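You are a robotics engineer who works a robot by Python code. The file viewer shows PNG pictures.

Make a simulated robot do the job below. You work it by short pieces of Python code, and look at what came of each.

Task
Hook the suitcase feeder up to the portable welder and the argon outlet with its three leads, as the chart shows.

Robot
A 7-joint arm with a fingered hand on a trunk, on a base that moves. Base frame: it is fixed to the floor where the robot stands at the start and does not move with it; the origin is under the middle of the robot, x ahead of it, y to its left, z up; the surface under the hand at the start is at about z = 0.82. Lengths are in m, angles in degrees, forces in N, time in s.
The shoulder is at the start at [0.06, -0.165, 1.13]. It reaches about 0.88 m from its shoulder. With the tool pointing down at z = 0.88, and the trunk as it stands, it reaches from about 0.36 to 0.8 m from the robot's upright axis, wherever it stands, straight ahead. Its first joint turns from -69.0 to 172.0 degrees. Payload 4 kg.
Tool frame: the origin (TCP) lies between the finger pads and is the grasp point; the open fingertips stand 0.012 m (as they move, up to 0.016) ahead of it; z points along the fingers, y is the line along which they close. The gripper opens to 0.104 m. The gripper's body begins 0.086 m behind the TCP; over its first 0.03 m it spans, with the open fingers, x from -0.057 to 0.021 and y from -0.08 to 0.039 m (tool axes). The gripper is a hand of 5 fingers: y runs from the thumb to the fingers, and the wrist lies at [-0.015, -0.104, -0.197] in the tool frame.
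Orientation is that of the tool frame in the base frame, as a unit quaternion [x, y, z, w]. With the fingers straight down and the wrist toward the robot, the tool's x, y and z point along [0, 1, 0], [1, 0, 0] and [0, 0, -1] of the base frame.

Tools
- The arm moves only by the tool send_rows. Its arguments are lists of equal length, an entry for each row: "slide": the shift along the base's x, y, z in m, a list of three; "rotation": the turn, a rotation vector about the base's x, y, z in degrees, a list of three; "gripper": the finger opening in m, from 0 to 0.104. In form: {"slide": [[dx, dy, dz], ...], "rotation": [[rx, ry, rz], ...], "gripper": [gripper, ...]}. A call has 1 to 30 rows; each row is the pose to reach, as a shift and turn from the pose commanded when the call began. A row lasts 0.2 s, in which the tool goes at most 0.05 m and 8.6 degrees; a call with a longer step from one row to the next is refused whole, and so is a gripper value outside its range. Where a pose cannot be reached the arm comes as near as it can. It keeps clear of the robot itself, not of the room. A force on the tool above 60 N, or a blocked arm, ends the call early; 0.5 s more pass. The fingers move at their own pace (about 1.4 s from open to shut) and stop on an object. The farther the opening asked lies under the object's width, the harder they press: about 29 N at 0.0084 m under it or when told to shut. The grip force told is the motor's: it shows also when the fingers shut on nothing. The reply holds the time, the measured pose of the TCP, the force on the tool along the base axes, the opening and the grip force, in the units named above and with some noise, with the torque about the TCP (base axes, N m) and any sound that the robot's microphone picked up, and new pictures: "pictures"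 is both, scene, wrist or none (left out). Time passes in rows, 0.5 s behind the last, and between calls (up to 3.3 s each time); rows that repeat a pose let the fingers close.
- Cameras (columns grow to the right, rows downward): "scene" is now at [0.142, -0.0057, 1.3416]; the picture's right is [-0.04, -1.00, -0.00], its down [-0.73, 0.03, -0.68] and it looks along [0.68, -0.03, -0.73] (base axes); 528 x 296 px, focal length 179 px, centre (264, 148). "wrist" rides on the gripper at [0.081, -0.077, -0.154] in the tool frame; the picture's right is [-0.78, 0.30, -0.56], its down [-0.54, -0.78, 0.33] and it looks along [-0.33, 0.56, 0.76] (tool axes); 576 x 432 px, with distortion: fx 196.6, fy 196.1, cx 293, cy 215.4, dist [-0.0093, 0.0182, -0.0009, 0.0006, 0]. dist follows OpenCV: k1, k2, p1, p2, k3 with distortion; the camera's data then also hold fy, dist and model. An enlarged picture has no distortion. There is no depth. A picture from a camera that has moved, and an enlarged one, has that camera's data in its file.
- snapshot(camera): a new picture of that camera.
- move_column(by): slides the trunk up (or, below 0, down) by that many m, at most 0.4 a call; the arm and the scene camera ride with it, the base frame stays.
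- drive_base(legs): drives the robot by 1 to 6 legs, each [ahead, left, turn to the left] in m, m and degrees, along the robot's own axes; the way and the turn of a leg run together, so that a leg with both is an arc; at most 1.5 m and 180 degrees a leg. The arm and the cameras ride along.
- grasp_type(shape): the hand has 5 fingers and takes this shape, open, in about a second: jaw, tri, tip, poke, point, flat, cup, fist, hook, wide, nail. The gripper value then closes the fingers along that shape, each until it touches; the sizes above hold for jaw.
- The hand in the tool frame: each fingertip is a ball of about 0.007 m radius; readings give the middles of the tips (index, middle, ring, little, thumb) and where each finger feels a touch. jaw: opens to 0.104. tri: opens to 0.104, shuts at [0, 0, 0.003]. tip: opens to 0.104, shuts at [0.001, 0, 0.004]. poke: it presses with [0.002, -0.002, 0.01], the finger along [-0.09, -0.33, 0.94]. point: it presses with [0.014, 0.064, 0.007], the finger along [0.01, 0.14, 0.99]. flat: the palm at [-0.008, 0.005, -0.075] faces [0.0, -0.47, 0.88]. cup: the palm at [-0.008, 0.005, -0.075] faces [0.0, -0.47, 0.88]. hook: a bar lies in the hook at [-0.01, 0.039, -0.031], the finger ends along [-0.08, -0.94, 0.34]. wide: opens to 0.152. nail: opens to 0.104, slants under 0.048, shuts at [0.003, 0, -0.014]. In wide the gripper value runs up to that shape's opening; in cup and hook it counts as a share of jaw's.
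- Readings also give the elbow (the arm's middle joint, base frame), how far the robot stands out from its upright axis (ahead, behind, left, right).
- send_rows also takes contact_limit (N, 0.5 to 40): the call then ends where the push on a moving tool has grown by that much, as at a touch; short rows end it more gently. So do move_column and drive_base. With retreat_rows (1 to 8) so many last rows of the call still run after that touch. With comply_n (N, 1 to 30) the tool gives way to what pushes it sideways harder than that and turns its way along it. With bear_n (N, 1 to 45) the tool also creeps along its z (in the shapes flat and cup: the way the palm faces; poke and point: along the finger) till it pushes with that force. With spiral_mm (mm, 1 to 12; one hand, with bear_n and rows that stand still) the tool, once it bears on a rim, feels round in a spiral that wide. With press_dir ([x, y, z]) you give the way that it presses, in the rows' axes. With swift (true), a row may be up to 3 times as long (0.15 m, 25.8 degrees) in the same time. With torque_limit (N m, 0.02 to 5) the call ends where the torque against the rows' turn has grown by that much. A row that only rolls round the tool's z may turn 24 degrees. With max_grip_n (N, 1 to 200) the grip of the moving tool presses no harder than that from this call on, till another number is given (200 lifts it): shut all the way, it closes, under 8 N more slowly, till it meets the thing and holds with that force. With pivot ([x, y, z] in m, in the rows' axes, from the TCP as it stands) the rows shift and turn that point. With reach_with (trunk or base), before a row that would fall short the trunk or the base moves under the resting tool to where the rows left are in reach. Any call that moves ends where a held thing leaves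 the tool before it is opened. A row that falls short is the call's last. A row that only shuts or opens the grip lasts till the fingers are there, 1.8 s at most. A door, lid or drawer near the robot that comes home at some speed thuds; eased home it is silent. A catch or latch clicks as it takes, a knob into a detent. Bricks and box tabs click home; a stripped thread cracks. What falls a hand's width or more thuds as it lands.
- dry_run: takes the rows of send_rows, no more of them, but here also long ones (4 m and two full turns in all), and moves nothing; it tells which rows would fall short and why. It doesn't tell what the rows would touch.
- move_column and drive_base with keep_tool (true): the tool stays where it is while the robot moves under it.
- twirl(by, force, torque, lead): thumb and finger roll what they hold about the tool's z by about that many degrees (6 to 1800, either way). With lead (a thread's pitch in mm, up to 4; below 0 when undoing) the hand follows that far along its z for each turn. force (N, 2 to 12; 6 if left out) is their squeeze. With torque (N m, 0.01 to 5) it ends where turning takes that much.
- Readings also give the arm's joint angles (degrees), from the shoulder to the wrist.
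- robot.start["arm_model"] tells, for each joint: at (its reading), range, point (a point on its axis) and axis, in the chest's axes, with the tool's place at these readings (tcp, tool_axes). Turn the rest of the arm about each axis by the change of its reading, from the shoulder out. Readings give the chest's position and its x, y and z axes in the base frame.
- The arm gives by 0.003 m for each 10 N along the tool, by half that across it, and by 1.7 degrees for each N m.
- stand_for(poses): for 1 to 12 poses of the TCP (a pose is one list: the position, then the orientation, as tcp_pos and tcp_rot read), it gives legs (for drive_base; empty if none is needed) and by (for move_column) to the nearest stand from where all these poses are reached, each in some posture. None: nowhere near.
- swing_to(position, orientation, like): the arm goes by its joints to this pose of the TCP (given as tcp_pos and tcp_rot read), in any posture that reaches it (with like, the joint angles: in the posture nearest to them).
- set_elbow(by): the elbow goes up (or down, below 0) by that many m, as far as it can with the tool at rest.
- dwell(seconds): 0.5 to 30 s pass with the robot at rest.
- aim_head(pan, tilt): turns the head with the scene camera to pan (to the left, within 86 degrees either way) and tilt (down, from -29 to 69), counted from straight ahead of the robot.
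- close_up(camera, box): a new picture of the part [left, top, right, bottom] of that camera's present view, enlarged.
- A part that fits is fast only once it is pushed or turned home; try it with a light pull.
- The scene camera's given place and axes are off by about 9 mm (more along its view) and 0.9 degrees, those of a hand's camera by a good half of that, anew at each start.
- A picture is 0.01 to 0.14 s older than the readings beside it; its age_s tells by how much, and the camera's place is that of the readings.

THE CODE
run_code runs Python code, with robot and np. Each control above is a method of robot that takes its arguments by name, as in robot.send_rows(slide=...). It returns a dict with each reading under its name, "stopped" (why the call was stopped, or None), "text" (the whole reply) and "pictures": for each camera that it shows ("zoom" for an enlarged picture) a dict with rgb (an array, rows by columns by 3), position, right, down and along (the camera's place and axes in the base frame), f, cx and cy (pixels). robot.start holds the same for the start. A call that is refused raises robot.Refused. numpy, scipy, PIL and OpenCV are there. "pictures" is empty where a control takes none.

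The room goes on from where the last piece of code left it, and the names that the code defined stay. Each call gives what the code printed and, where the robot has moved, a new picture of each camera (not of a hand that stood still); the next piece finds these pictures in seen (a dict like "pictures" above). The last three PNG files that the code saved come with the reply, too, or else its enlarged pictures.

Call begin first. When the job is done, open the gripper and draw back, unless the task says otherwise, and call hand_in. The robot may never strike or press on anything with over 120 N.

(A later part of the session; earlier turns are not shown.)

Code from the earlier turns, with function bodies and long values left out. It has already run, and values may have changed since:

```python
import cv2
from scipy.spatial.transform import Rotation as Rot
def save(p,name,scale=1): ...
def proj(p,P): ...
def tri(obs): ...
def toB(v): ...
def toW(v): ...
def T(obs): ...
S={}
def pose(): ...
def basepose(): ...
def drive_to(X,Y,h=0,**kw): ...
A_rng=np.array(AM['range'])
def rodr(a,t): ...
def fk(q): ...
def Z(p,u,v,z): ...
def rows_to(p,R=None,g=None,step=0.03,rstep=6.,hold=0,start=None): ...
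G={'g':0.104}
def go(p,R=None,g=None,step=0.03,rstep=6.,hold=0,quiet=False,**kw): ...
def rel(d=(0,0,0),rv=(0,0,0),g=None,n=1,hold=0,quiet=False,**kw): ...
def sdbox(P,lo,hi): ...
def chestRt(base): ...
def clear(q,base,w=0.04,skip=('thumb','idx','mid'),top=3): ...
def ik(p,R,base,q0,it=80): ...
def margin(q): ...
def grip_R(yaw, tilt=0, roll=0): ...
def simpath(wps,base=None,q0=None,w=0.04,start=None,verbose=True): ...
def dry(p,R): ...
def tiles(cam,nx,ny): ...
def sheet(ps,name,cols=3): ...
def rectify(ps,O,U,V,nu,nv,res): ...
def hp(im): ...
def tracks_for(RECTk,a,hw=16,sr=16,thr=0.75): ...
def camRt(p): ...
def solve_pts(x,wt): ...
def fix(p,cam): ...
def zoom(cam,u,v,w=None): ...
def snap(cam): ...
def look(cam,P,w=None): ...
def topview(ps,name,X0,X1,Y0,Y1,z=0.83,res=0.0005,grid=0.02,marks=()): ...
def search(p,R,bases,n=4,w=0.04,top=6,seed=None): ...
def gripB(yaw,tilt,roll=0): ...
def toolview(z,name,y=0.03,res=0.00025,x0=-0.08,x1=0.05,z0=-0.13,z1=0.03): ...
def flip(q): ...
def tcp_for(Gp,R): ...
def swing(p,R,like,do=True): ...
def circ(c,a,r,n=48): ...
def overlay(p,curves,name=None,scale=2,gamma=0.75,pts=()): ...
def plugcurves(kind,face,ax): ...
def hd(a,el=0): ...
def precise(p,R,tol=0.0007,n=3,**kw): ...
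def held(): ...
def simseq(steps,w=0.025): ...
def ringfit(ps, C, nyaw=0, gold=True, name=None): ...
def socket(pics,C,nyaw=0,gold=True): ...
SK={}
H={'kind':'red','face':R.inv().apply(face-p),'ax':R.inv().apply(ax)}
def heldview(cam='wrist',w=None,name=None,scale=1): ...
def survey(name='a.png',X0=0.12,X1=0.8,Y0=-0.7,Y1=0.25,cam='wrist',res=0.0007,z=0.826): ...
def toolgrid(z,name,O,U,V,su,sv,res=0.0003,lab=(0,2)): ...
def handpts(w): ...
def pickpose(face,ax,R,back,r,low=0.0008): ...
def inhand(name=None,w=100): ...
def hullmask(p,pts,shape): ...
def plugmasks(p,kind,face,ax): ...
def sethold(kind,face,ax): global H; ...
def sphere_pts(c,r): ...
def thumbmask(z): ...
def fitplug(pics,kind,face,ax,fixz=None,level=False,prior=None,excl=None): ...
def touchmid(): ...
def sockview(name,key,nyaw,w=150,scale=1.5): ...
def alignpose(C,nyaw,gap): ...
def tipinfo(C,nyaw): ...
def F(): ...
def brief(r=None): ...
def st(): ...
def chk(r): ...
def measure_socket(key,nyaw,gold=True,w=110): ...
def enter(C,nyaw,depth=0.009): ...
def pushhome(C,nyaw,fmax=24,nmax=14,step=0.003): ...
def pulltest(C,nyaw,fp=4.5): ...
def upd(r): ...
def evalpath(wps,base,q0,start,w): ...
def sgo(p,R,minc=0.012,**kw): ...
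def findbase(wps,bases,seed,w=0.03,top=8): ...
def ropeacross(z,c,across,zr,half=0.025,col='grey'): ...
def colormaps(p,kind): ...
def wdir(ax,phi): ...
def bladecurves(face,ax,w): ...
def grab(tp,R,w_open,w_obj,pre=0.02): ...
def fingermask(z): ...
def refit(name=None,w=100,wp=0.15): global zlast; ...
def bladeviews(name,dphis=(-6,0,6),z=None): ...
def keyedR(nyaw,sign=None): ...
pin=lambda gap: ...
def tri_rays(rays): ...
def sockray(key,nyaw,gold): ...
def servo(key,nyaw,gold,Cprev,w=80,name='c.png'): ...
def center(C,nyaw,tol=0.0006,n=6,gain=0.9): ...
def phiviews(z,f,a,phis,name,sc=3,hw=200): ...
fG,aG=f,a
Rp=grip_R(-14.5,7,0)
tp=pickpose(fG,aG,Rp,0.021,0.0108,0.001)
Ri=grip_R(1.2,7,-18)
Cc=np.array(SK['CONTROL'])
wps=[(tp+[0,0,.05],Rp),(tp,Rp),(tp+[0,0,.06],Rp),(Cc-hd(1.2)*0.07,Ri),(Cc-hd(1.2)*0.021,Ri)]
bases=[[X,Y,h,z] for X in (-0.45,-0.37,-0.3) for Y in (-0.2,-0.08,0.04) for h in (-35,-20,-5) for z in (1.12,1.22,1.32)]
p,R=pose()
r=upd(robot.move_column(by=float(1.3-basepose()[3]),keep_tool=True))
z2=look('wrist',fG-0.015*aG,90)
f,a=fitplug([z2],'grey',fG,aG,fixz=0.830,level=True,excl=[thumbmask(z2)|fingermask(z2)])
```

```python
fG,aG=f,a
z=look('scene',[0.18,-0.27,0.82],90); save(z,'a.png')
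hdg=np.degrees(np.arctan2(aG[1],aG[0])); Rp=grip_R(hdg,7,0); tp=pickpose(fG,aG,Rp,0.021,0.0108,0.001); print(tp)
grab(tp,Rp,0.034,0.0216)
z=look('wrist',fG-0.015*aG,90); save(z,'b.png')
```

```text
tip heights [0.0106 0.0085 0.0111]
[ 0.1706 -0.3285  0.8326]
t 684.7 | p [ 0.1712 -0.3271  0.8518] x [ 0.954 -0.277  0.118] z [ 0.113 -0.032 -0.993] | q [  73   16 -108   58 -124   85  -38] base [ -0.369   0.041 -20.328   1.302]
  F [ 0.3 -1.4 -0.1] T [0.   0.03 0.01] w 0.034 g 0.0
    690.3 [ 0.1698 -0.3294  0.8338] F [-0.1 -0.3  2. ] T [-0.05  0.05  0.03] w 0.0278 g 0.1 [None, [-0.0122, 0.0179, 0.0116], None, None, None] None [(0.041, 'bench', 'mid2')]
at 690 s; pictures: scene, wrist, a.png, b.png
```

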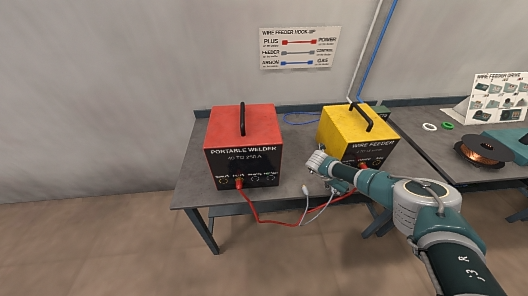

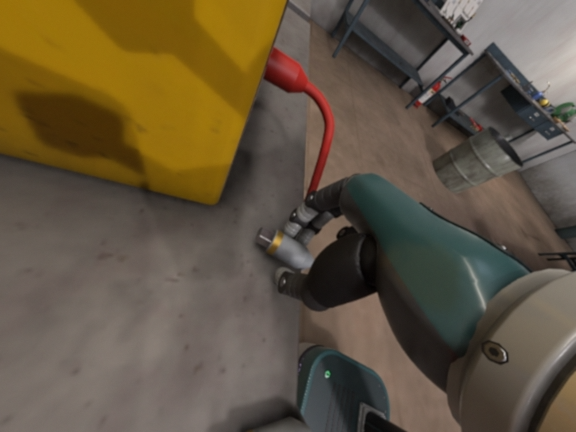

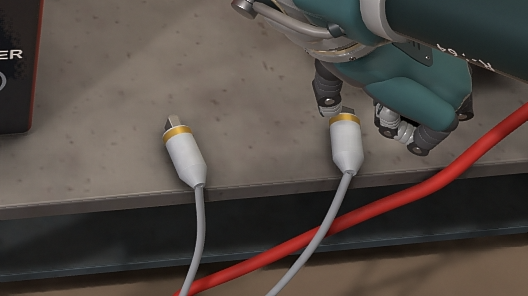

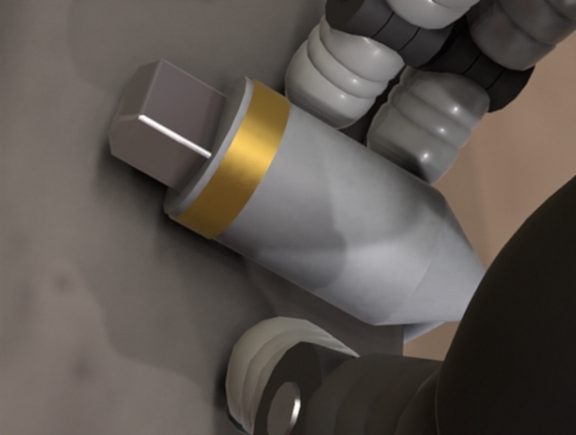

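```python
z2=look('wrist',fG-0.015*aG,90); f,a=fitplug([z2],'grey',fG,aG,fixz=0.830,level=True,excl=[thumbmask(z2)|fingermask(z2)])
p,R=pose(); off=R.inv().apply(f-0.021*a-p); print('axis pt in tool',off)
rel(R.apply([0,off[1]*0.7,0])+[0,0,0.0007],hold=1,quiet=True)
rel(g=0.0186,hold=1,quiet=True); st(); rel(g=0.008,hold=3,quiet=True); st()
sethold('grey',f,a); H['w']=pose()[1].inv().apply(wdir(a,18))
rel([0.004,0,0.03],n=4,hold=1,quiet=True); st()
upd(robot.dwell(seconds=0.5)); refit('a.png',w=80); bladeviews('b.png')
```

```text
fit face [ 0.1904 -0.3385  0.83  ] heading -17.8 elev 0.0 loss 7.89
axis pt in tool [0.0008 0.0023 0.0039]
    692.4 [ 0.1687 -0.3296  0.8327] F [-0.  -0.3  1.9] T [-0.03  0.02 -0.06] w 0.0209 g 5.3 [[0.0097, 0.0117, 0.0028], [-0.0098, 0.0118, 0.0057], None, None, [-0.001, -0.0104, 0.003]] None [(0.043, 'bench', 'mid2')]
    693.3 [ 0.1688 -0.3301  0.833 ] F [-0.5 -0.2  1.5] T [-0.03  0.04 -0.01] w 0.0171 g 20.0 [[0.0078, 0.0118, 0.004], [-0.0091, 0.0117, 0.0046], None, None, [-0.0001, -0.0105, 0.0025]] None [(0.042, 'bench', 'mid2')]
    694.5 [ 0.1739 -0.3297  0.8616] F [-0.4  0.1  0.2] T [ 0.01 -0.02  0.02] w 0.0165 g 20.2 [[0.007, 0.0129, 0.0041], [-0.0086, 0.0107, 0.0024], None, None, [0.0, -0.0098, 0.0023]] None [(0.057, 'feeder', 'idx')]
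fit face [ 0.1946 -0.3378  0.857 ] heading -19.3 elev -1.7 loss 7.92
   in hand [0.0214 0.0019 0.0072] [0.9863 0.0614 0.1532] off touch mid [-0.0001  0.      0.0007]
at 695 s; pictures: scene, wrist, a.png, b.png
```

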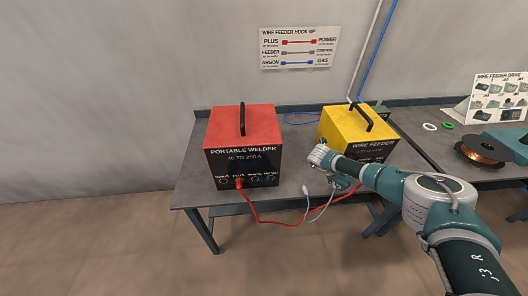

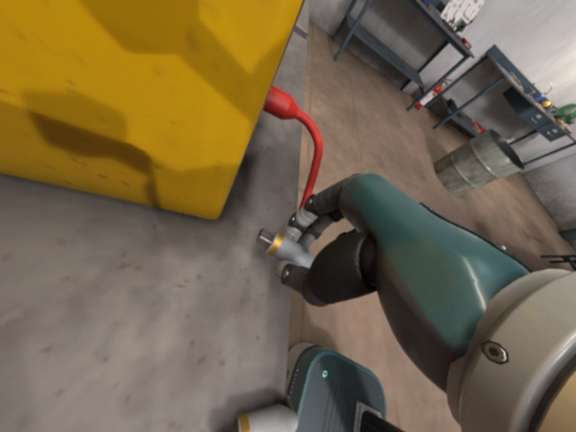

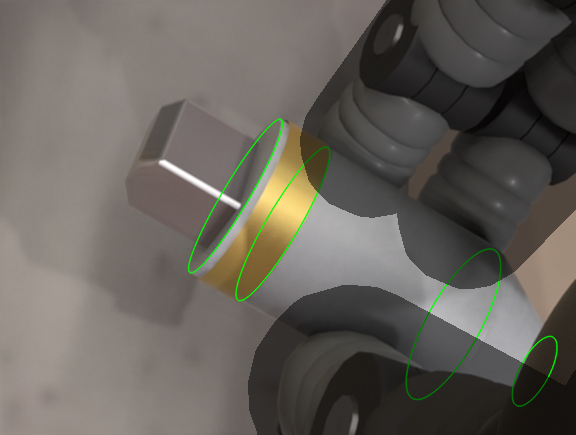

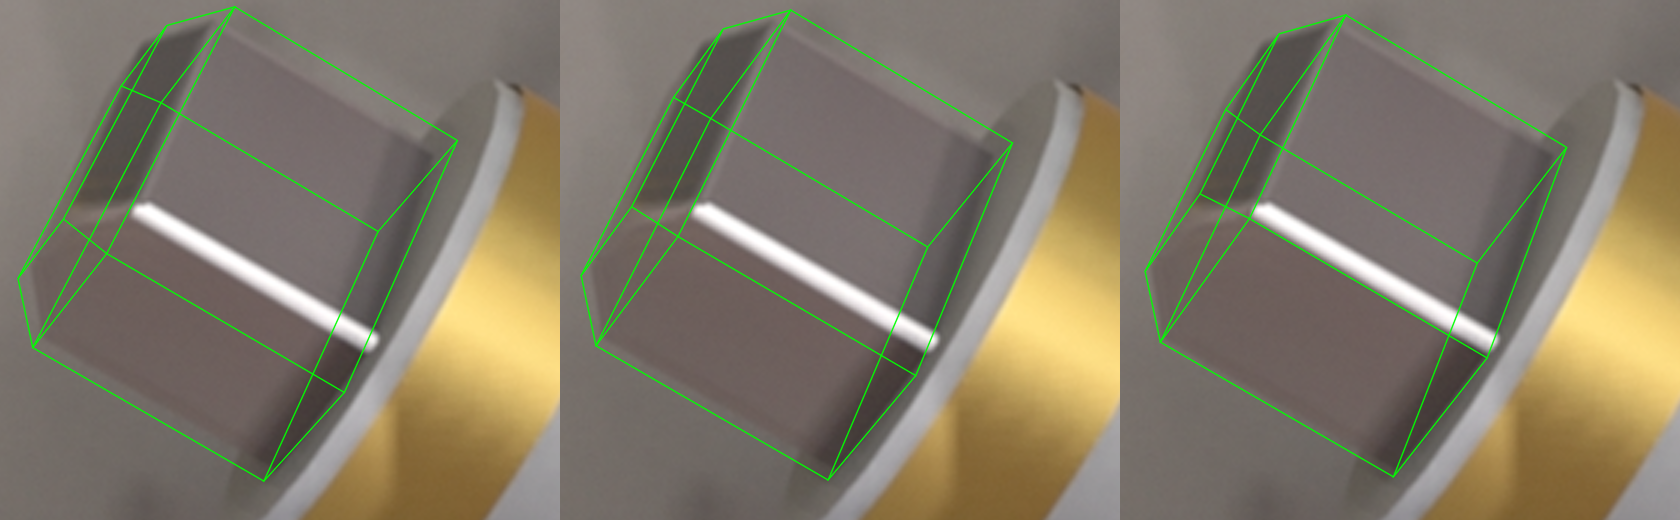

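```python
H['w']=Rot.from_rotvec(H['ax']*np.radians(9)).apply(H['w'])
Rr=keyedR(1.2); C=np.array([0.2413,-0.4020,0.8943])
rays=[]
sgo(pin(0.05),Rr,hold=2,contact_limit=5); rays.append(sockray('CONTROL',1.2,False))
sgo(pin(0.008),Rr,hold=2,contact_limit=4,step=0.015); rays.append(sockray('CONTROL',1.2,False))
print(tri_rays(rays))
C,d=servo('CONTROL',1.2,False,C); bladeviews('b.png'); print(C)
```

```text
700.0 [ 0.1538 -0.4039  0.8999] F [ 0.1  0.2 -0.4] T [ 0.02 -0.01 -0.02] w 0.0173 g 20.0 [[0.009, 0.0112, 0.0023], [-0.0085, 0.0107, 0.0019], None, None, [0.0001, -0.0104, 0.0025]] None [(0.071, 'feeder', 'idx')]
ring CONTROL score 0.83 r 0.016 on plane [ 0.1 -5.4 -2.8] nearest on ray [-1.2 -1.   0.8]
    703.0 [ 0.2001 -0.3977  0.8943] F [-0.5 -0.  -0.3] T [ 0.01 -0.    0.01] w 0.0166 g 20.7 [[0.0086, 0.0107, 0.004], [-0.0071, 0.0107, 0.0021], None, None, [-0.0002, -0.0112, 0.0028]] None [(0.025, 'feeder', 'idx')]
ring CONTROL score 0.12 r 0.0176 on plane [ 0.1 -3.6 10. ] nearest on ray [-0.  -5.7  8.6]
(array([ 0.2403, -0.3995,  0.9027]), [np.float64(0.004490052337100458), np.float64(0.004490052337100316)])
fit face [ 0.2233 -0.399   0.8921] heading 1.6 elev -0.9 loss 14.48
   in hand [0.0223 0.0021 0.0063] [0.9856 0.0433 0.1634] off touch mid [-0.      0.0011 -0.0003]
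ring CONTROL score 0.13 r 0.0176 on plane [ 0.1 -3.6 10. ] nearest on ray [-0.  -5.7  8.6]
tip-socket (along, left, up) [-0.0051  0.0089 -0.0106]
   tip rel socket (in,left,up) mm [ -5.1   8.9 -10.6]
[ 0.2416 -0.4075  0.9025]
at 704 s; pictures: scene, wrist, c.png, b.png
```

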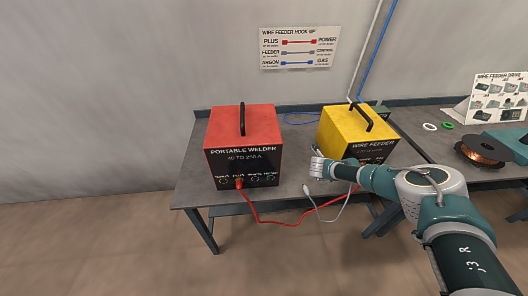

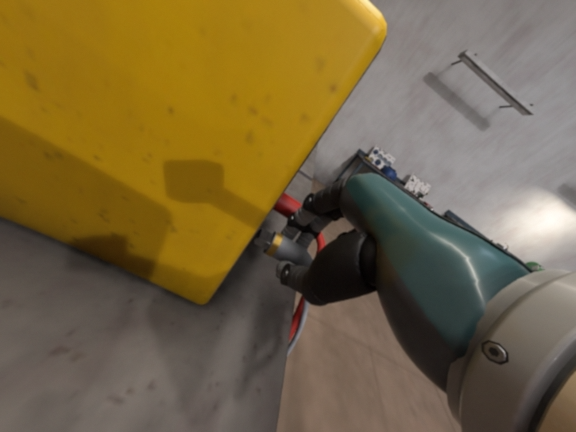

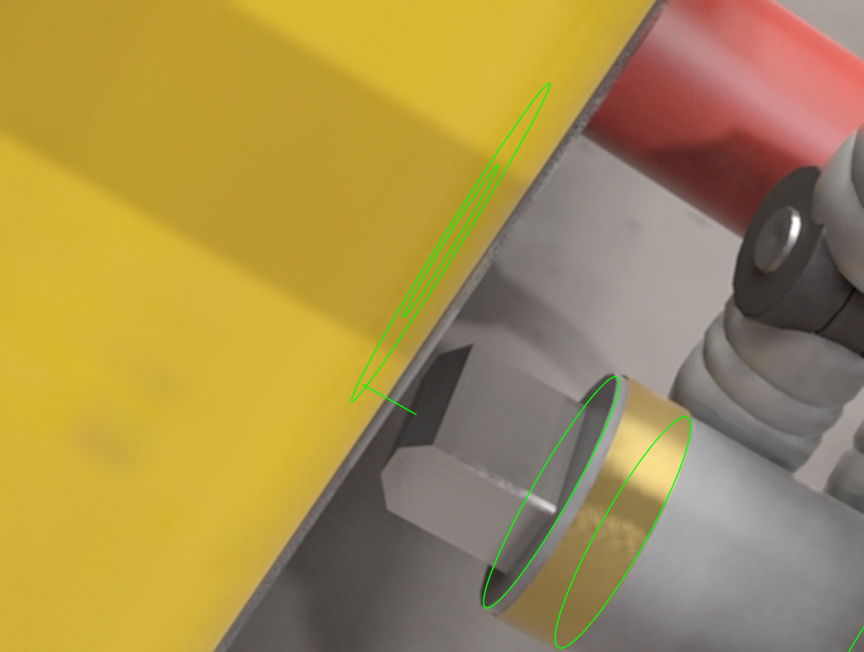

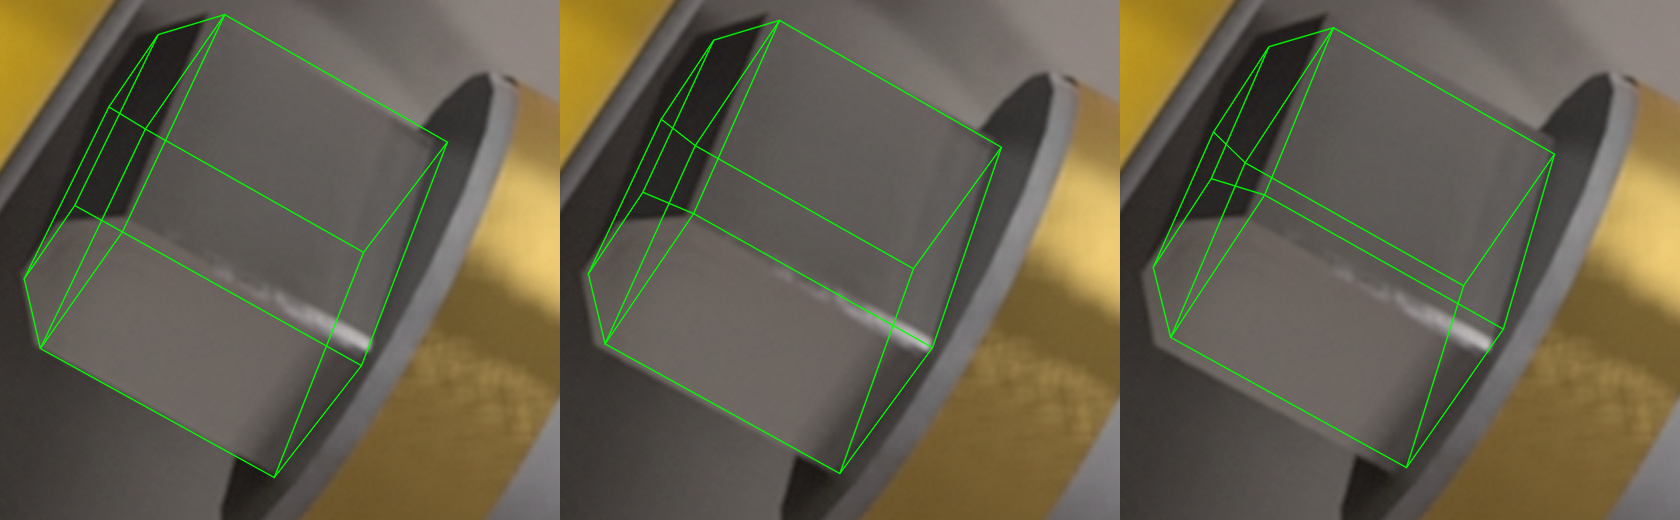

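```python
C=np.array([0.2413,-0.4024,0.8944]); SK['cur']=C
H['face']=np.array([0.0218,0.0018,0.0066])
rel(-hd(1.2)*0.002,g=0.005,hold=1,quiet=True); st()
center(C,1.2,tol=0.0007,gain=0.7); st()
upd(robot.dwell(seconds=0.5)); refit(w=80); d=tipinfo(C,1.2)
if max(abs(d[1]),abs(d[2]))>0.001: center(C,1.2,tol=0.0007,gain=0.7)
d=tipinfo(C,1.2); n=hd(1.2)
r=rel(n*(0.006-d[0]),n=14,hold=2,contact_limit=3,quiet=True); st(); tipinfo(C,1.2)
z=look('wrist',C-0.01*n,80); save(z,'a.png')
```

```text
704.6 [ 0.1991 -0.3973  0.8966] F [-0.3  0.2 -1.5] T [-0.01  0.    0.02] w 0.0166 g 20.4 [[0.0085, 0.0111, 0.0032], [-0.0083, 0.0107, 0.0023], None, None, [0.0002, -0.0113, 0.0029]] None [(0.027, 'feeder', 'idx')]
   tip rel socket (in,left,up) mm [-6.4  4.1 -0.6]
   tip rel socket (in,left,up) mm [-6.9  0.1 -1.5]
   tip rel socket (in,left,up) mm [-7.5  0.4 -1. ]
   tip rel socket (in,left,up) mm [-7.3  1.4  0.7]
   tip rel socket (in,left,up) mm [-7.7 -1.4 -0.6]
   tip rel socket (in,left,up) mm [-7.4  1.1  2.1]
    710.0 [ 0.1976 -0.4013  0.8976] F [ 0.1 -0.4 -0.3] T [ 0.    0.   -0.01] w 0.0171 g 20.2 [[0.0076, 0.011, 0.0043], [-0.0086, 0.0106, 0.0017], None, None, [-0.0002, -0.0111, 0.003]] None [(0.029, 'feeder', 'idx')]
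fit face [ 0.2213 -0.4029  0.8945] heading 0.8 elev -0.5 loss 14.79
   in hand [0.0228 0.0016 0.0073] [0.9848 0.0593 0.1633] off touch mid [-0.0001 -0.0001  0.0004]
   tip rel socket (in,left,up) mm [-7.  -0.1 -0. ]
   tip rel socket (in,left,up) mm [-7.  -0.1 -0. ]
t 713.7 | p [ 0.2073 -0.4018  0.8959] x [0.982 0.149 0.112] z [ 0.167 -0.438 -0.883] | q [  77   14 -123   57 -144   83  -45] base [ -0.37    0.04  -20.328   1.302]
  F [-1.9 -0.9  0.1] T [ 0.03 -0.02 -0.03] w 0.0161 g 26.1
  >> touch: [[0.0085, 0.0108, 0.0041], [-0.0096, 0.0115, 0.0018], -, -, [-0.0002, -0.0106, 0.0027]]
  >> stopped in row 13: the force on the tool changed by as much as was asked; the commanded pose now lies on the row's line, as far along as the tool got
    713.7 [ 0.2073 -0.4018  0.8959] F [-1.9 -0.9  0.1] T [ 0.03 -0.02 -0.03] w 0.0161 g 26.1 [[0.0085, 0.0108, 0.0041], [-0.0096, 0.0115, 0.0018], None, None, [-0.0002, -0.0106, 0.0027]] stopped in row 13: the force on the tool changed by as much as was asked; the commanded pose now lies on the row's line, as far along as the tool got [(0.018, 'feeder', 'idx')]
   tip rel socket (in,left,up) mm [ 2.8 -0.4 -1.8]
at 714 s; pictures: scene, wrist, a.png
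```

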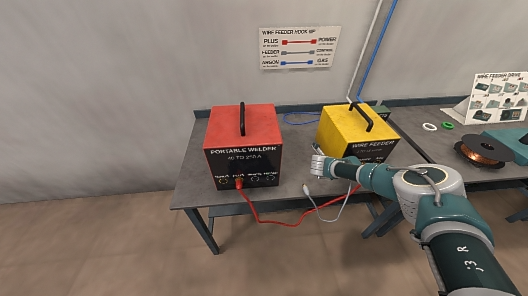

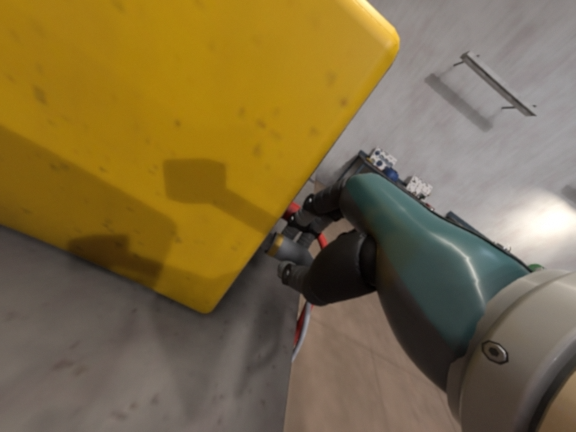

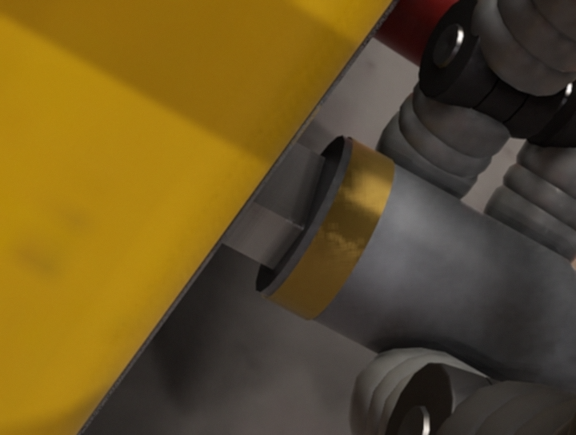

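```python
rel([0,0,0.001],hold=2,quiet=True); st(); tipinfo(C,1.2)
for i in range(3):
    r=rel(n*0.0015,n=1,hold=3,quiet=True); st(); tipinfo(C,1.2)
    if F()@n<-5: break
print(S['fingertips']); Hs=dict(H); refit('a.png',w=80); tipinfo(C,1.2)
```

```text
715.2 [ 0.2064 -0.4014  0.8969] F [-0.4 -0.6 -0.5] T [-0.02 -0.   -0.04] w 0.0168 g 20.2 [[0.0086, 0.0109, 0.0033], [-0.0076, 0.0119, 0.0028], None, None, [0.0006, -0.0108, 0.0031]] None [(0.019, 'feeder', 'idx')]
   tip rel socket (in,left,up) mm [ 1.9  0.  -0.8]
    716.1 [ 0.2068 -0.4018  0.8968] F [-1.3 -0.  -0.3] T [ 0.01  0.02 -0.02] w 0.0168 g 20.6 [[0.0087, 0.0108, 0.0035], [-0.0082, 0.0115, 0.0019], None, None, [-0.0006, -0.011, 0.003]] None [(0.019, 'feeder', 'idx')]
   tip rel socket (in,left,up) mm [ 2.2 -0.4 -0.9]
    717.2 [ 0.2087 -0.4019  0.8975] F [-3.  -0.9 -0.4] T [ 0.01 -0.02 -0.03] w 0.0163 g 28.8 [[0.0082, 0.0124, 0.0027], [-0.0083, 0.011, 0.0019], None, None, [-0.0012, -0.0097, 0.0025]] None [(0.017, 'feeder', 'idx')]
   tip rel socket (in,left,up) mm [ 4.1 -0.5 -0.2]
    718.2 [ 0.2096 -0.4024  0.8975] F [-6.  -0.8 -0.9] T [ 0.04 -0.01  0.01] w 0.0156 g 29.4 [[0.0089, 0.0114, 0.0025], [-0.0075, 0.011, 0.002], None, None, [-0.0003, -0.0108, 0.0035]] None [(0.017, 'feeder', 'idx')]
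   tip rel socket (in,left,up) mm [ 5.  -1.3 -0.4]
[[0.0095, 0.0151, 0.0034], [-0.0072, 0.015, 0.0028], [-0.0258, -0.004, -0.0659], [-0.0368, -0.0044, -0.0704], [0.0, -0.0146, 0.0034]]
fit face [ 0.2299 -0.4046  0.8938] heading -1.6 elev -4.3 loss 16.50
   in hand [0.0193 0.0018 0.0075] [0.9692 0.07   0.236 ] off touch mid [-0.      0.0003 -0.0001]
   tip rel socket (in,left,up) mm [ 1.5 -2.6 -1.6]
at 718 s; pictures: scene, wrist, a.png
```

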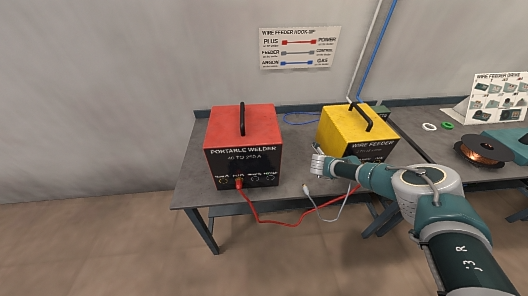

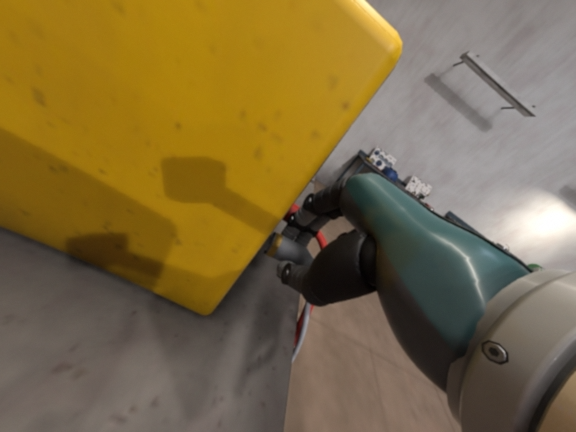

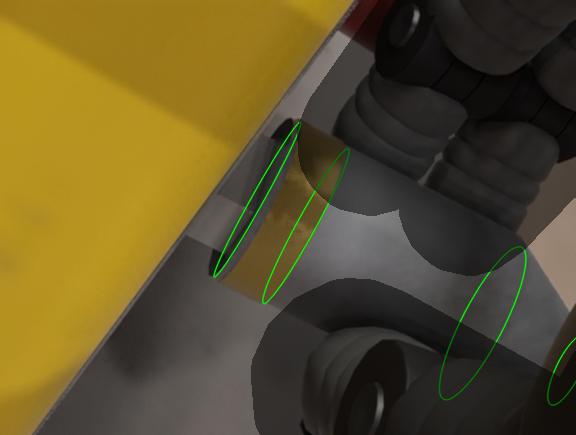

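```python
H=Hs
def wig(ang):
    r=rel(rv=n*ang,n=max(1,int(abs(ang)/1.5)),hold=2,quiet=True); print(ang,end=''); st(); tipinfo(C,1.2); return F()@n
for ang in (3,3,-6,-3,-3):
    fx=wig(ang)
    if fx>-2.5: print('dropped'); break
z=look('wrist',C-0.01*n,70); save(z,'a.png')
```

```text
3    719.1 [ 0.2105 -0.4023  0.8978] F [-5.9 -0.  -0.8] T [-0.03 -0.02  0.01] w 0.0153 g 29.3 [[0.0094, 0.011, 0.0048], [-0.0085, 0.0112, 0.0023], None, None, [-0.0001, -0.0114, 0.003]] None [(0.016, 'feeder', 'idx')]
   tip rel socket (in,left,up) mm [ 5.9 -1.  -0.2]
3    720.0 [ 0.2105 -0.4023  0.8977] F [-3.8  0.1 -1.2] T [-0.09  0.01  0.  ] w 0.0149 g 29.2 [[0.009, 0.0112, 0.0035], [-0.0087, 0.0097, 0.002], None, None, [-0.0003, -0.0111, 0.0036]] None [(0.015, 'feeder', 'idx')]
   tip rel socket (in,left,up) mm [ 5.8 -0.7 -0.5]
-6    721.3 [ 0.211  -0.4021  0.8981] F [-4.   0.2 -0.8] T [0.03 0.03 0.03] w 0.0149 g 28.6 [[0.0087, 0.0113, 0.004], [-0.0086, 0.0102, 0.0018], None, None, [0.0001, -0.0107, 0.0026]] None [(0.014, 'feeder', 'idx')]
   tip rel socket (in,left,up) mm [ 6.4 -0.7  0.2]
-3    722.2 [ 0.2108 -0.4015  0.8978] F [-2.8 -0.4 -1.1] T [ 0.12 -0.    0.04] w 0.0149 g 29.2 [[0.0087, 0.0111, 0.0044], [-0.008, 0.0113, 0.0026], None, None, [0.0002, -0.0105, 0.0037]] None [(0.015, 'feeder', 'idx')]
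   tip rel socket (in,left,up) mm [ 6.2 -0.5 -0.1]
-3    723.1 [ 0.212  -0.4014  0.8956] F [-4.2  0.5 -1. ] T [0.16 0.03 0.03] w 0.0149 g 29.1 [[0.0093, 0.0123, 0.0034], [-0.0087, 0.0104, 0.0032], None, None, [0.0005, -0.0098, 0.0028]] None [(0.015, 'feeder', 'idx')]
   tip rel socket (in,left,up) mm [ 7.4 -0.5 -2. ]
at 723 s; pictures: scene, wrist, a.png
```

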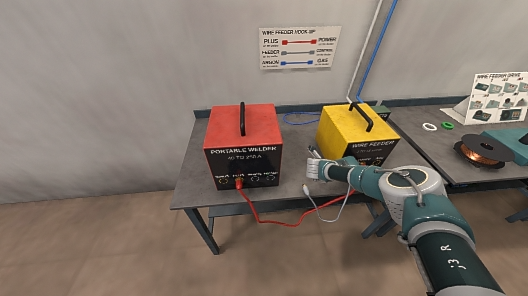

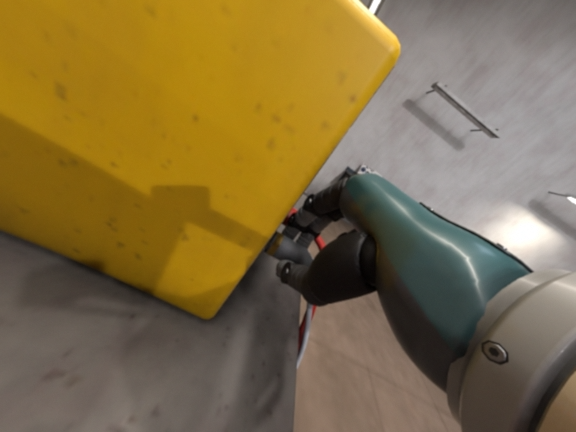

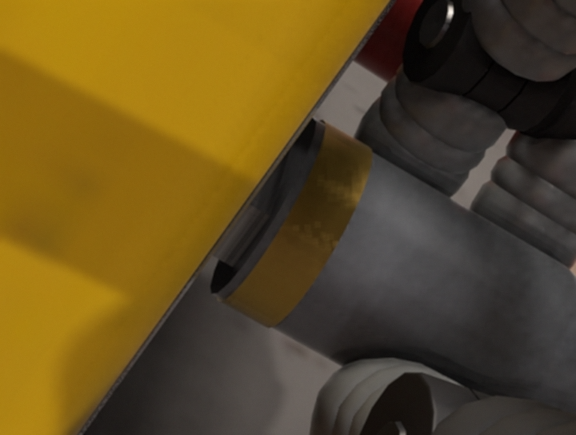

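```python
wig(6)
heard=False
for i in range(10):
    f=F(); lat=f-n*(f@n)-[0,0,-0.7]; corr=np.clip(lat*0.00025,-.001,.001)*(np.abs(lat)>1.5)
    r=rel(n*0.0025+corr,n=2,hold=2,quiet=True); st(); d=tipinfo(C,1.2)
    if 'heard' in r['text']: print('   HEARD',r.get('heard')); heard=True; break
    if r['stopped'] or F()@n<-22: break
z=look('wrist',C-0.01*n,90); save(z,'a.png')
```

```text
6    724.8 [ 0.211  -0.4017  0.8984] F [-0.4 -0.  -0.8] T [ 0.02  0.   -0.01] w 0.0156 g 20.4 [[0.01, 0.0112, 0.0042], [-0.0087, 0.0101, 0.0024], None, None, [-0.0002, -0.0116, 0.0028]] None [(0.014, 'feeder', 'idx')]
   tip rel socket (in,left,up) mm [ 6.5 -0.4  0.8]
    725.9 [ 0.213  -0.4017  0.8969] F [-4.6 -0.1 -0.5] T [0.04 0.04 0.02] w 0.0162 g 29.1 [[0.008, 0.0103, 0.0031], [-0.0107, 0.0117, 0.0023], None, None, [-0.0013, -0.0113, 0.0023]] None [(0.013, 'feeder', 'idx')]
   tip rel socket (in,left,up) mm [ 8.4 -0.6 -1. ]
    726.8 [ 0.2132 -0.4032  0.8983] F [-7.3 -0.2 -0. ] T [ 0.03 -0.   -0.02] w 0.0162 g 28.7 [[0.0087, 0.0116, 0.0026], [-0.0099, 0.0117, 0.002], None, None, [-0.0013, -0.0109, 0.0017]] None [(0.014, 'feeder', 'idx')]
   tip rel socket (in,left,up) mm [ 8.6 -2.2  0.4]
    727.8 [ 0.2145 -0.4033  0.8977] F [-10.2  -0.7  -0.1] T [ 0.01 -0.02  0.  ] w 0.0162 g 28.8 [[0.0089, 0.0106, 0.003], [-0.01, 0.012, 0.0025], None, None, [-0.0023, -0.0109, 0.0013]] None [(0.012, 'feeder', 'idx')]
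   tip rel socket (in,left,up) mm [ 9.9 -2.4 -0.1]
    728.7 [ 0.2153 -0.4029  0.8968] F [-14.    0.1   0.2] T [ 0.07 -0.03 -0.03] w 0.0163 g 29.4 [[0.009, 0.0102, 0.0025], [-0.0101, 0.0114, 0.0014], None, None, [-0.0023, -0.0114, 0.0019]] None [(0.01, 'feeder', 'idx')]
   tip rel socket (in,left,up) mm [10.6 -2.1 -1.3]
    729.6 [ 0.219  -0.4042  0.8966] F [-17.1   0.1   1.4] T [ 0.03 -0.06 -0.11] w 0.0161 g 28.6 [[0.0063, 0.0107, 0.0028], [-0.008, 0.0121, 0.0027], None, None, [-0.0034, -0.0098, 0.0018]] None [(0.008, 'feeder', 'idx')]
   tip rel socket (in,left,up) mm [14.3 -3.4 -1.4]
    730.5 [ 0.2185 -0.404   0.8977] F [-18.9  -0.3   0.5] T [ 0.07 -0.06 -0.13] w 0.016 g 28.9 [[0.0059, 0.0109, 0.0027], [-0.0079, 0.0129, 0.0017], None, None, [-0.0052, -0.0112, 0.0021]] None [(0.007, 'feeder', 'idx')]
   tip rel socket (in,left,up) mm [13.8 -3.3 -0.3]
    731.4 [ 0.2201 -0.4037  0.8967] F [-20.2   0.3   1.3] T [ 0.12 -0.04 -0.14] w 0.0159 g 29.1 [[0.0063, 0.0115, 0.0031], [-0.0083, 0.0123, 0.0016], None, None, [-0.0067, -0.0096, 0.0021]] None [(0.008, 'feeder', 'idx')]
   tip rel socket (in,left,up) mm [15.4 -3.  -1.3]
    732.3 [ 0.2227 -0.4025  0.8967] F [-22.9  -0.7   0.4] T [ 0.08 -0.03 -0.19] w 0.0159 g 29.0 [[0.006, 0.011, 0.0029], [-0.0083, 0.0123, 0.0026], None, None, [-0.0083, -0.0102, 0.0004]] None [(0.006, 'feeder', 'idx')]
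   tip rel socket (in,left,up) mm [18.  -2.  -1.2]
at 732 s; pictures: scene, wrist, a.png
```

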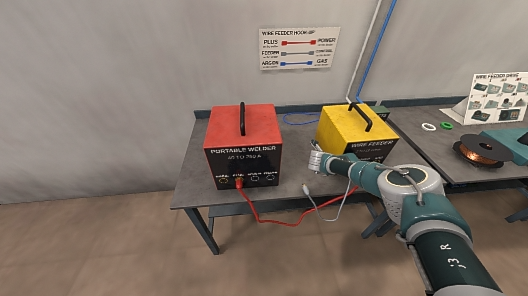

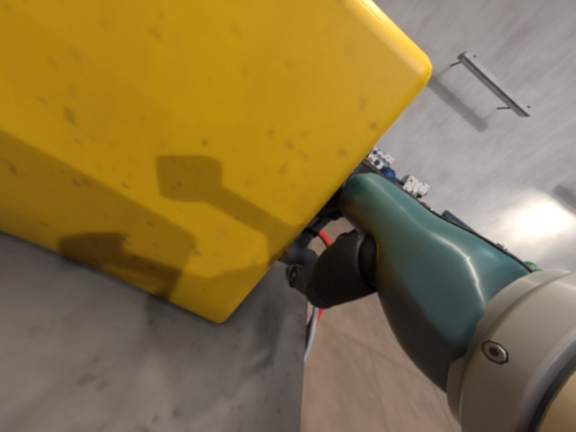

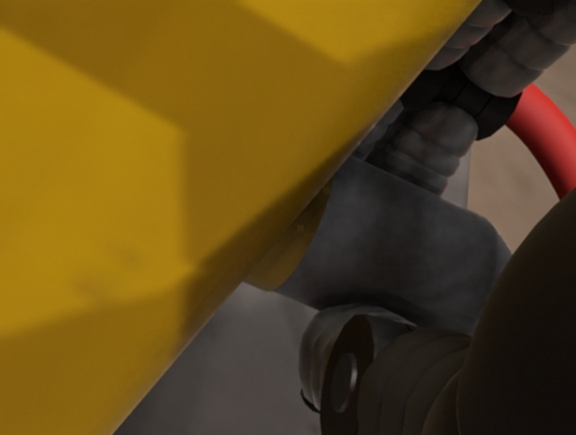

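```python
for i in range(8):
    r=rel(-n*0.003,n=2,hold=2,quiet=True); st(); tipinfo(C,1.2)
    if F()@n>-2: break
z=look('wrist',C-0.01*n,80); save(z,'a.png')
z=look('scene',C-0.01*n,50); save(z,'b.png')
```

```text
733.2 [ 0.2223 -0.4024  0.8969] F [-17.8  -0.7  -0.5] T [ 0.11 -0.07 -0.14] w 0.0157 g 29.0 [[0.0059, 0.0108, 0.0025], [-0.0078, 0.0118, 0.0018], None, None, [-0.0091, -0.011, 0.0015]] None [(0.005, 'feeder', 'idx')]
   tip rel socket (in,left,up) mm [17.6 -1.7 -1. ]
    734.1 [ 0.2221 -0.4033  0.8969] F [-14.5  -1.2  -0.2] T [ 0.12 -0.05 -0.16] w 0.0156 g 29.2 [[0.006, 0.0108, 0.0035], [-0.0081, 0.0118, 0.0019], None, None, [-0.0084, -0.0101, 0.0002]] None [(0.005, 'feeder', 'idx')]
   tip rel socket (in,left,up) mm [17.5 -2.7 -1. ]
    735.0 [ 0.2211 -0.4037  0.8976] F [-7.9 -2.  -2.1] T [ 0.08 -0.04 -0.07] w 0.0151 g 29.1 [[0.0068, 0.0111, 0.0027], [-0.0066, 0.0117, 0.0037], None, None, [-0.0077, -0.0103, 0.0023]] None [(0.005, 'feeder', 'idx')]
   tip rel socket (in,left,up) mm [16.5 -2.8 -0.2]
    736.0 [ 0.2206 -0.4026  0.8973] F [-1.8 -1.8 -2.4] T [ 0.11 -0.04 -0.05] w 0.015 g 29.5 [[0.0069, 0.0104, 0.0036], [-0.0071, 0.0115, 0.0029], None, None, [-0.0058, -0.0103, 0.0021]] None [(0.005, 'feeder', 'idx')]
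   tip rel socket (in,left,up) mm [16.  -1.6 -0.4]
at 736 s; pictures: scene, wrist, a.png, b.png
```

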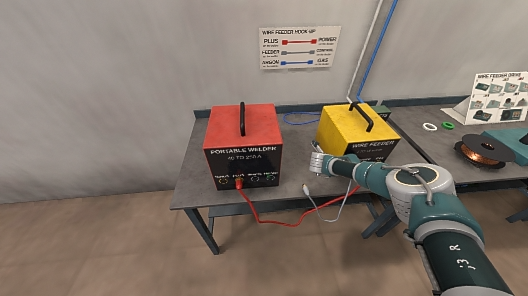

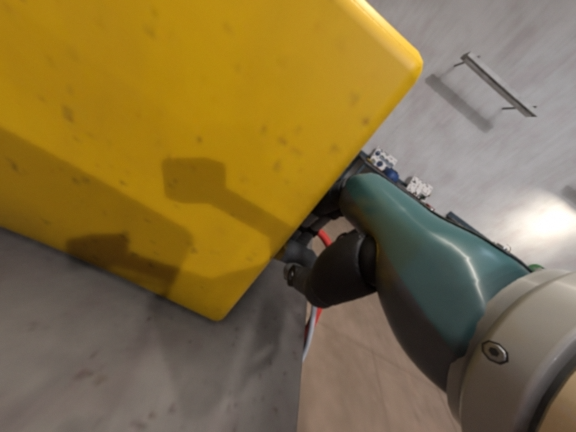

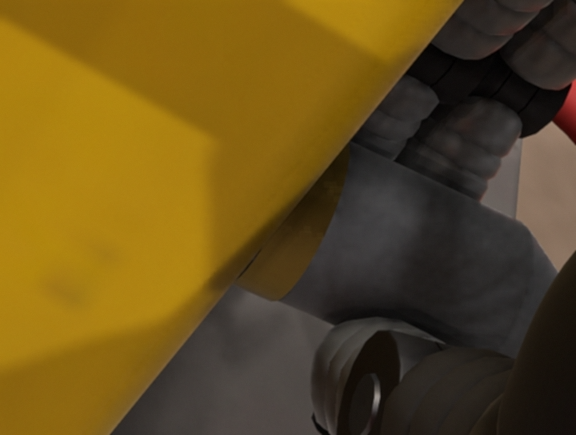

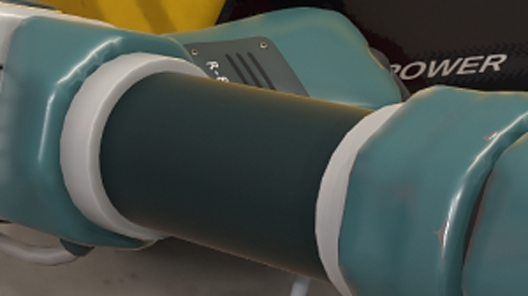

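```python
rel(g=0.04,hold=1,quiet=True); st()
p,R=pose(); sgo(p-R.apply([0,0,0.03])-n*0.004,R,step=0.008,minc=0.003,contact_limit=4)
p,R=pose(); sgo(p-n*0.022+[0,0.01,0],R,step=0.015,minc=0.003,hold=2); upd(robot.dwell(seconds=0.5))
z=look('wrist',C-0.015*n+[0,-0.02,0],80); save(z,'a.png')
f,a=fitplug([z],'grey',C,n,excl=[thumbmask(z)|fingermask(z)],prior=lambda f,a:0.3*((f[1]-C[1])/.001)**2); print((f-C)*1000)
overlay(z,plugcurves('grey',f,a)+[circ(C,n,.0156)],'b.png',1.5,gamma=0.6)
```

```text
737.7 [ 0.22   -0.4038  0.8991] F [-0.1 -0.5 -0.8] T [ 0.04  0.01 -0.04] w 0.0408 g 0.0 None None [(0.004, 'feeder', 'idx')]
    739.4 [ 0.2103 -0.3902  0.9238] F [-0.3  0.4  0.6] T [ 0.01 -0.03  0.02] w 0.0408 g 0.0 None None [(0.013, 'feeder', 'idx')]
    740.5 [ 0.189  -0.3792  0.9244] F [-0.2  0.4  0.3] T [-0.03 -0.01  0.02] w 0.0408 g 0.0 None None [(0.035, 'feeder', 'idx')]
fit face [ 0.2358 -0.4027  0.893 ] heading 9.6 elev -1.4 loss 13.93
[-5.4933 -0.277  -1.3913]
at 741 s; pictures: scene, wrist, a.png, b.png
```

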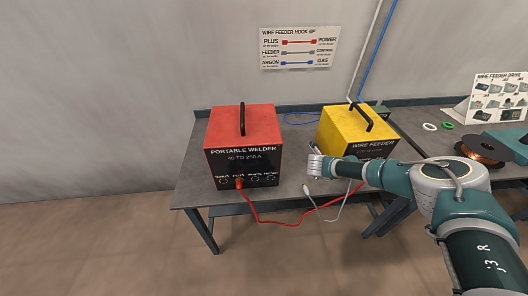

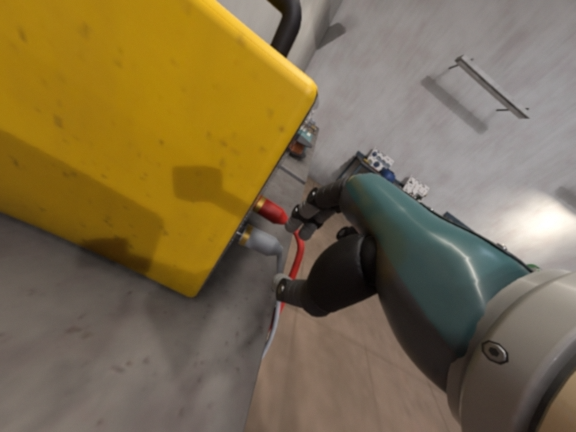

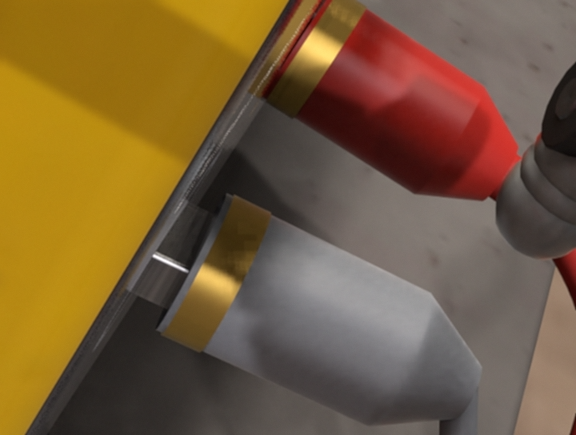

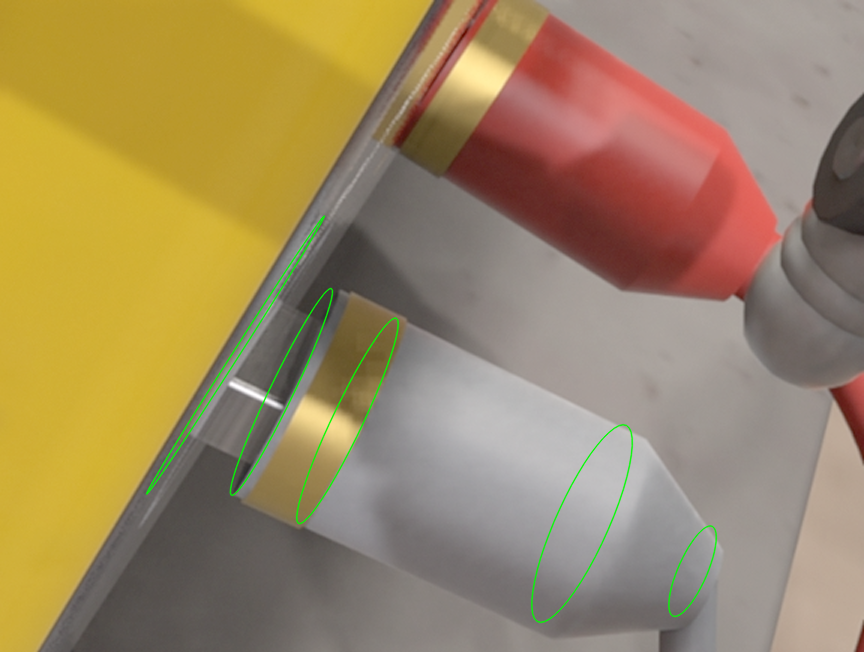

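```python
Rg=grip_R(0.0,15,-27); face=np.array([0.2350,-0.4025,0.8938])
tg=face-0.022*n-Rg.apply([0,0,0.003])
p,R=pose(); sgo(tg-Rg.apply([0,0,0.03]),Rg,g=0.04,minc=0.004,step=0.012)
precise(tg,Rg,step=0.008,contact_limit=3,tol=0.001)
upd(robot.dwell(seconds=0.5))
z=look('wrist',C-0.02*n,80); f,a=fitplug([z],'grey',f,a,excl=[thumbmask(z)|fingermask(z)],prior=lambda f,a:0.3*((f[1]-C[1])/.001)**2)
overlay(z,plugcurves('grey',f,a)+[circ(C,n,.0156)],'a.png',1.5,gamma=0.6)
p,R=pose(); print(R.inv().apply(f-0.022*a-p))
```

```text
741.6 [ 0.2034 -0.3889  0.9223] F [-0.6 -0.2 -0.2] T [-0.05 -0.    0.02] w 0.0408 g 0.2 None None [(0.022, 'feeder', 'idx')]
t 744.0 | p [ 0.2127 -0.4016  0.8967] x [0.966 0.115 0.233] z [ 0.26  -0.438 -0.861] | q [  76   14 -123   58 -146   83  -36] base [ -0.369   0.041 -20.328   1.302]
  F [ 0.7 -0.1 -0.2] T [ 0.01 -0.04 -0.02] w 0.0408 g 0.0
fit face [ 0.237  -0.4032  0.8952] heading 8.8 elev -1.5 loss 26.48
[0.0016 0.0038 0.0037]
at 745 s; pictures: scene, wrist, a.png
```

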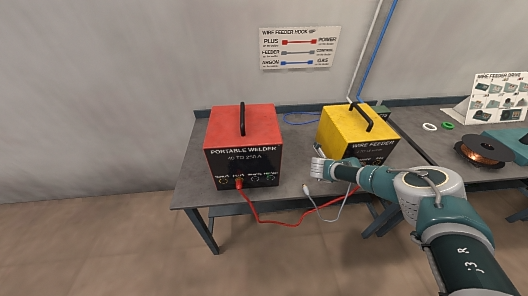

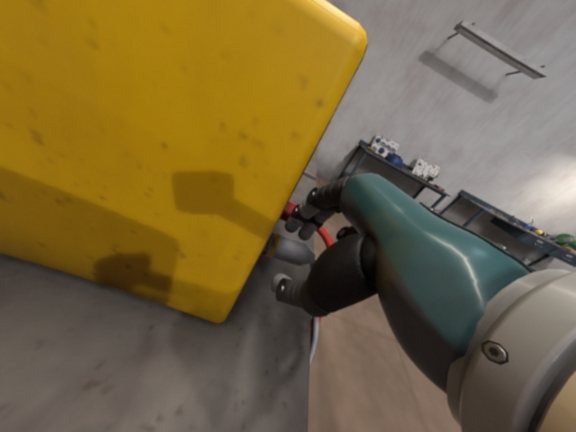

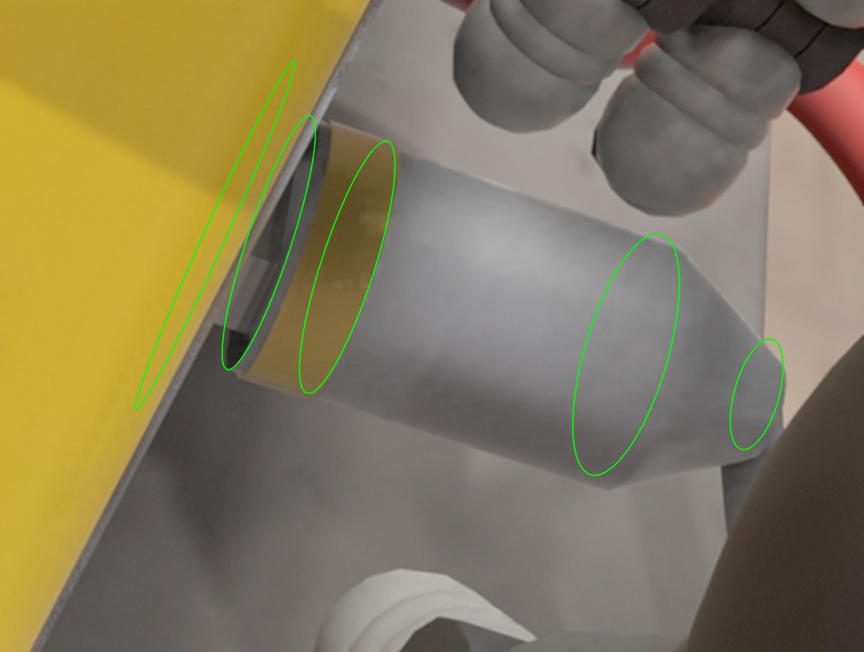

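```python
def meanF(n=4):
    Ts=[];Fs=[]
    for i in range(n):
        upd(robot.send_rows(slide=[[0,0,0]],rotation=[[0,0,0]],gripper=[G['g']])); Ts.append(toB(S['wrist_torque'])); Fs.append(F())
    return np.mean(Fs,0),np.mean(Ts,0)
rel(g=0.0186,hold=1,quiet=True); st(); rel(g=0.004,hold=3,quiet=True); st()
print(meanF(2))
z=look('wrist',C-0.02*n,80); f,a=fitplug([z],'grey',f,a,excl=[thumbmask(z)|fingermask(z)],prior=lambda f,a:0.3*((f[1]-C[1])/.001)**2)
overlay(z,plugcurves('grey',f,a)+[circ(C,n,.0156)],'a.png',1.5,gamma=0.6)
```

```text
746.2 [ 0.2127 -0.4015  0.8969] F [-0.2  0.2 -0.1] T [-0.02  0.02  0.04] w 0.0198 g 7.9 [[0.0084, 0.0119, 0.0026], [-0.0087, 0.0125, 0.0022], None, None, [0.0, -0.0104, 0.0016]] None [(0.013, 'feeder', 'idx')]
    747.4 [ 0.2126 -0.4016  0.8968] F [-0.3  0.2 -0.1] T [ 0.01 -0.02  0.02] w 0.0174 g 28.6 [[0.0077, 0.0123, 0.0027], [-0.0074, 0.0129, 0.0029], None, None, [0.0003, -0.0086, 0.0022]] None [(0.013, 'feeder', 'idx')]
(array([-0.5011,  0.7039,  0.23  ]), array([-0.0075,  0.0083,  0.02  ]))
fit face [ 0.2362 -0.4027  0.895 ] heading 4.3 elev -0.3 loss 12.46
at 748 s; pictures: scene, wrist, a.png
```

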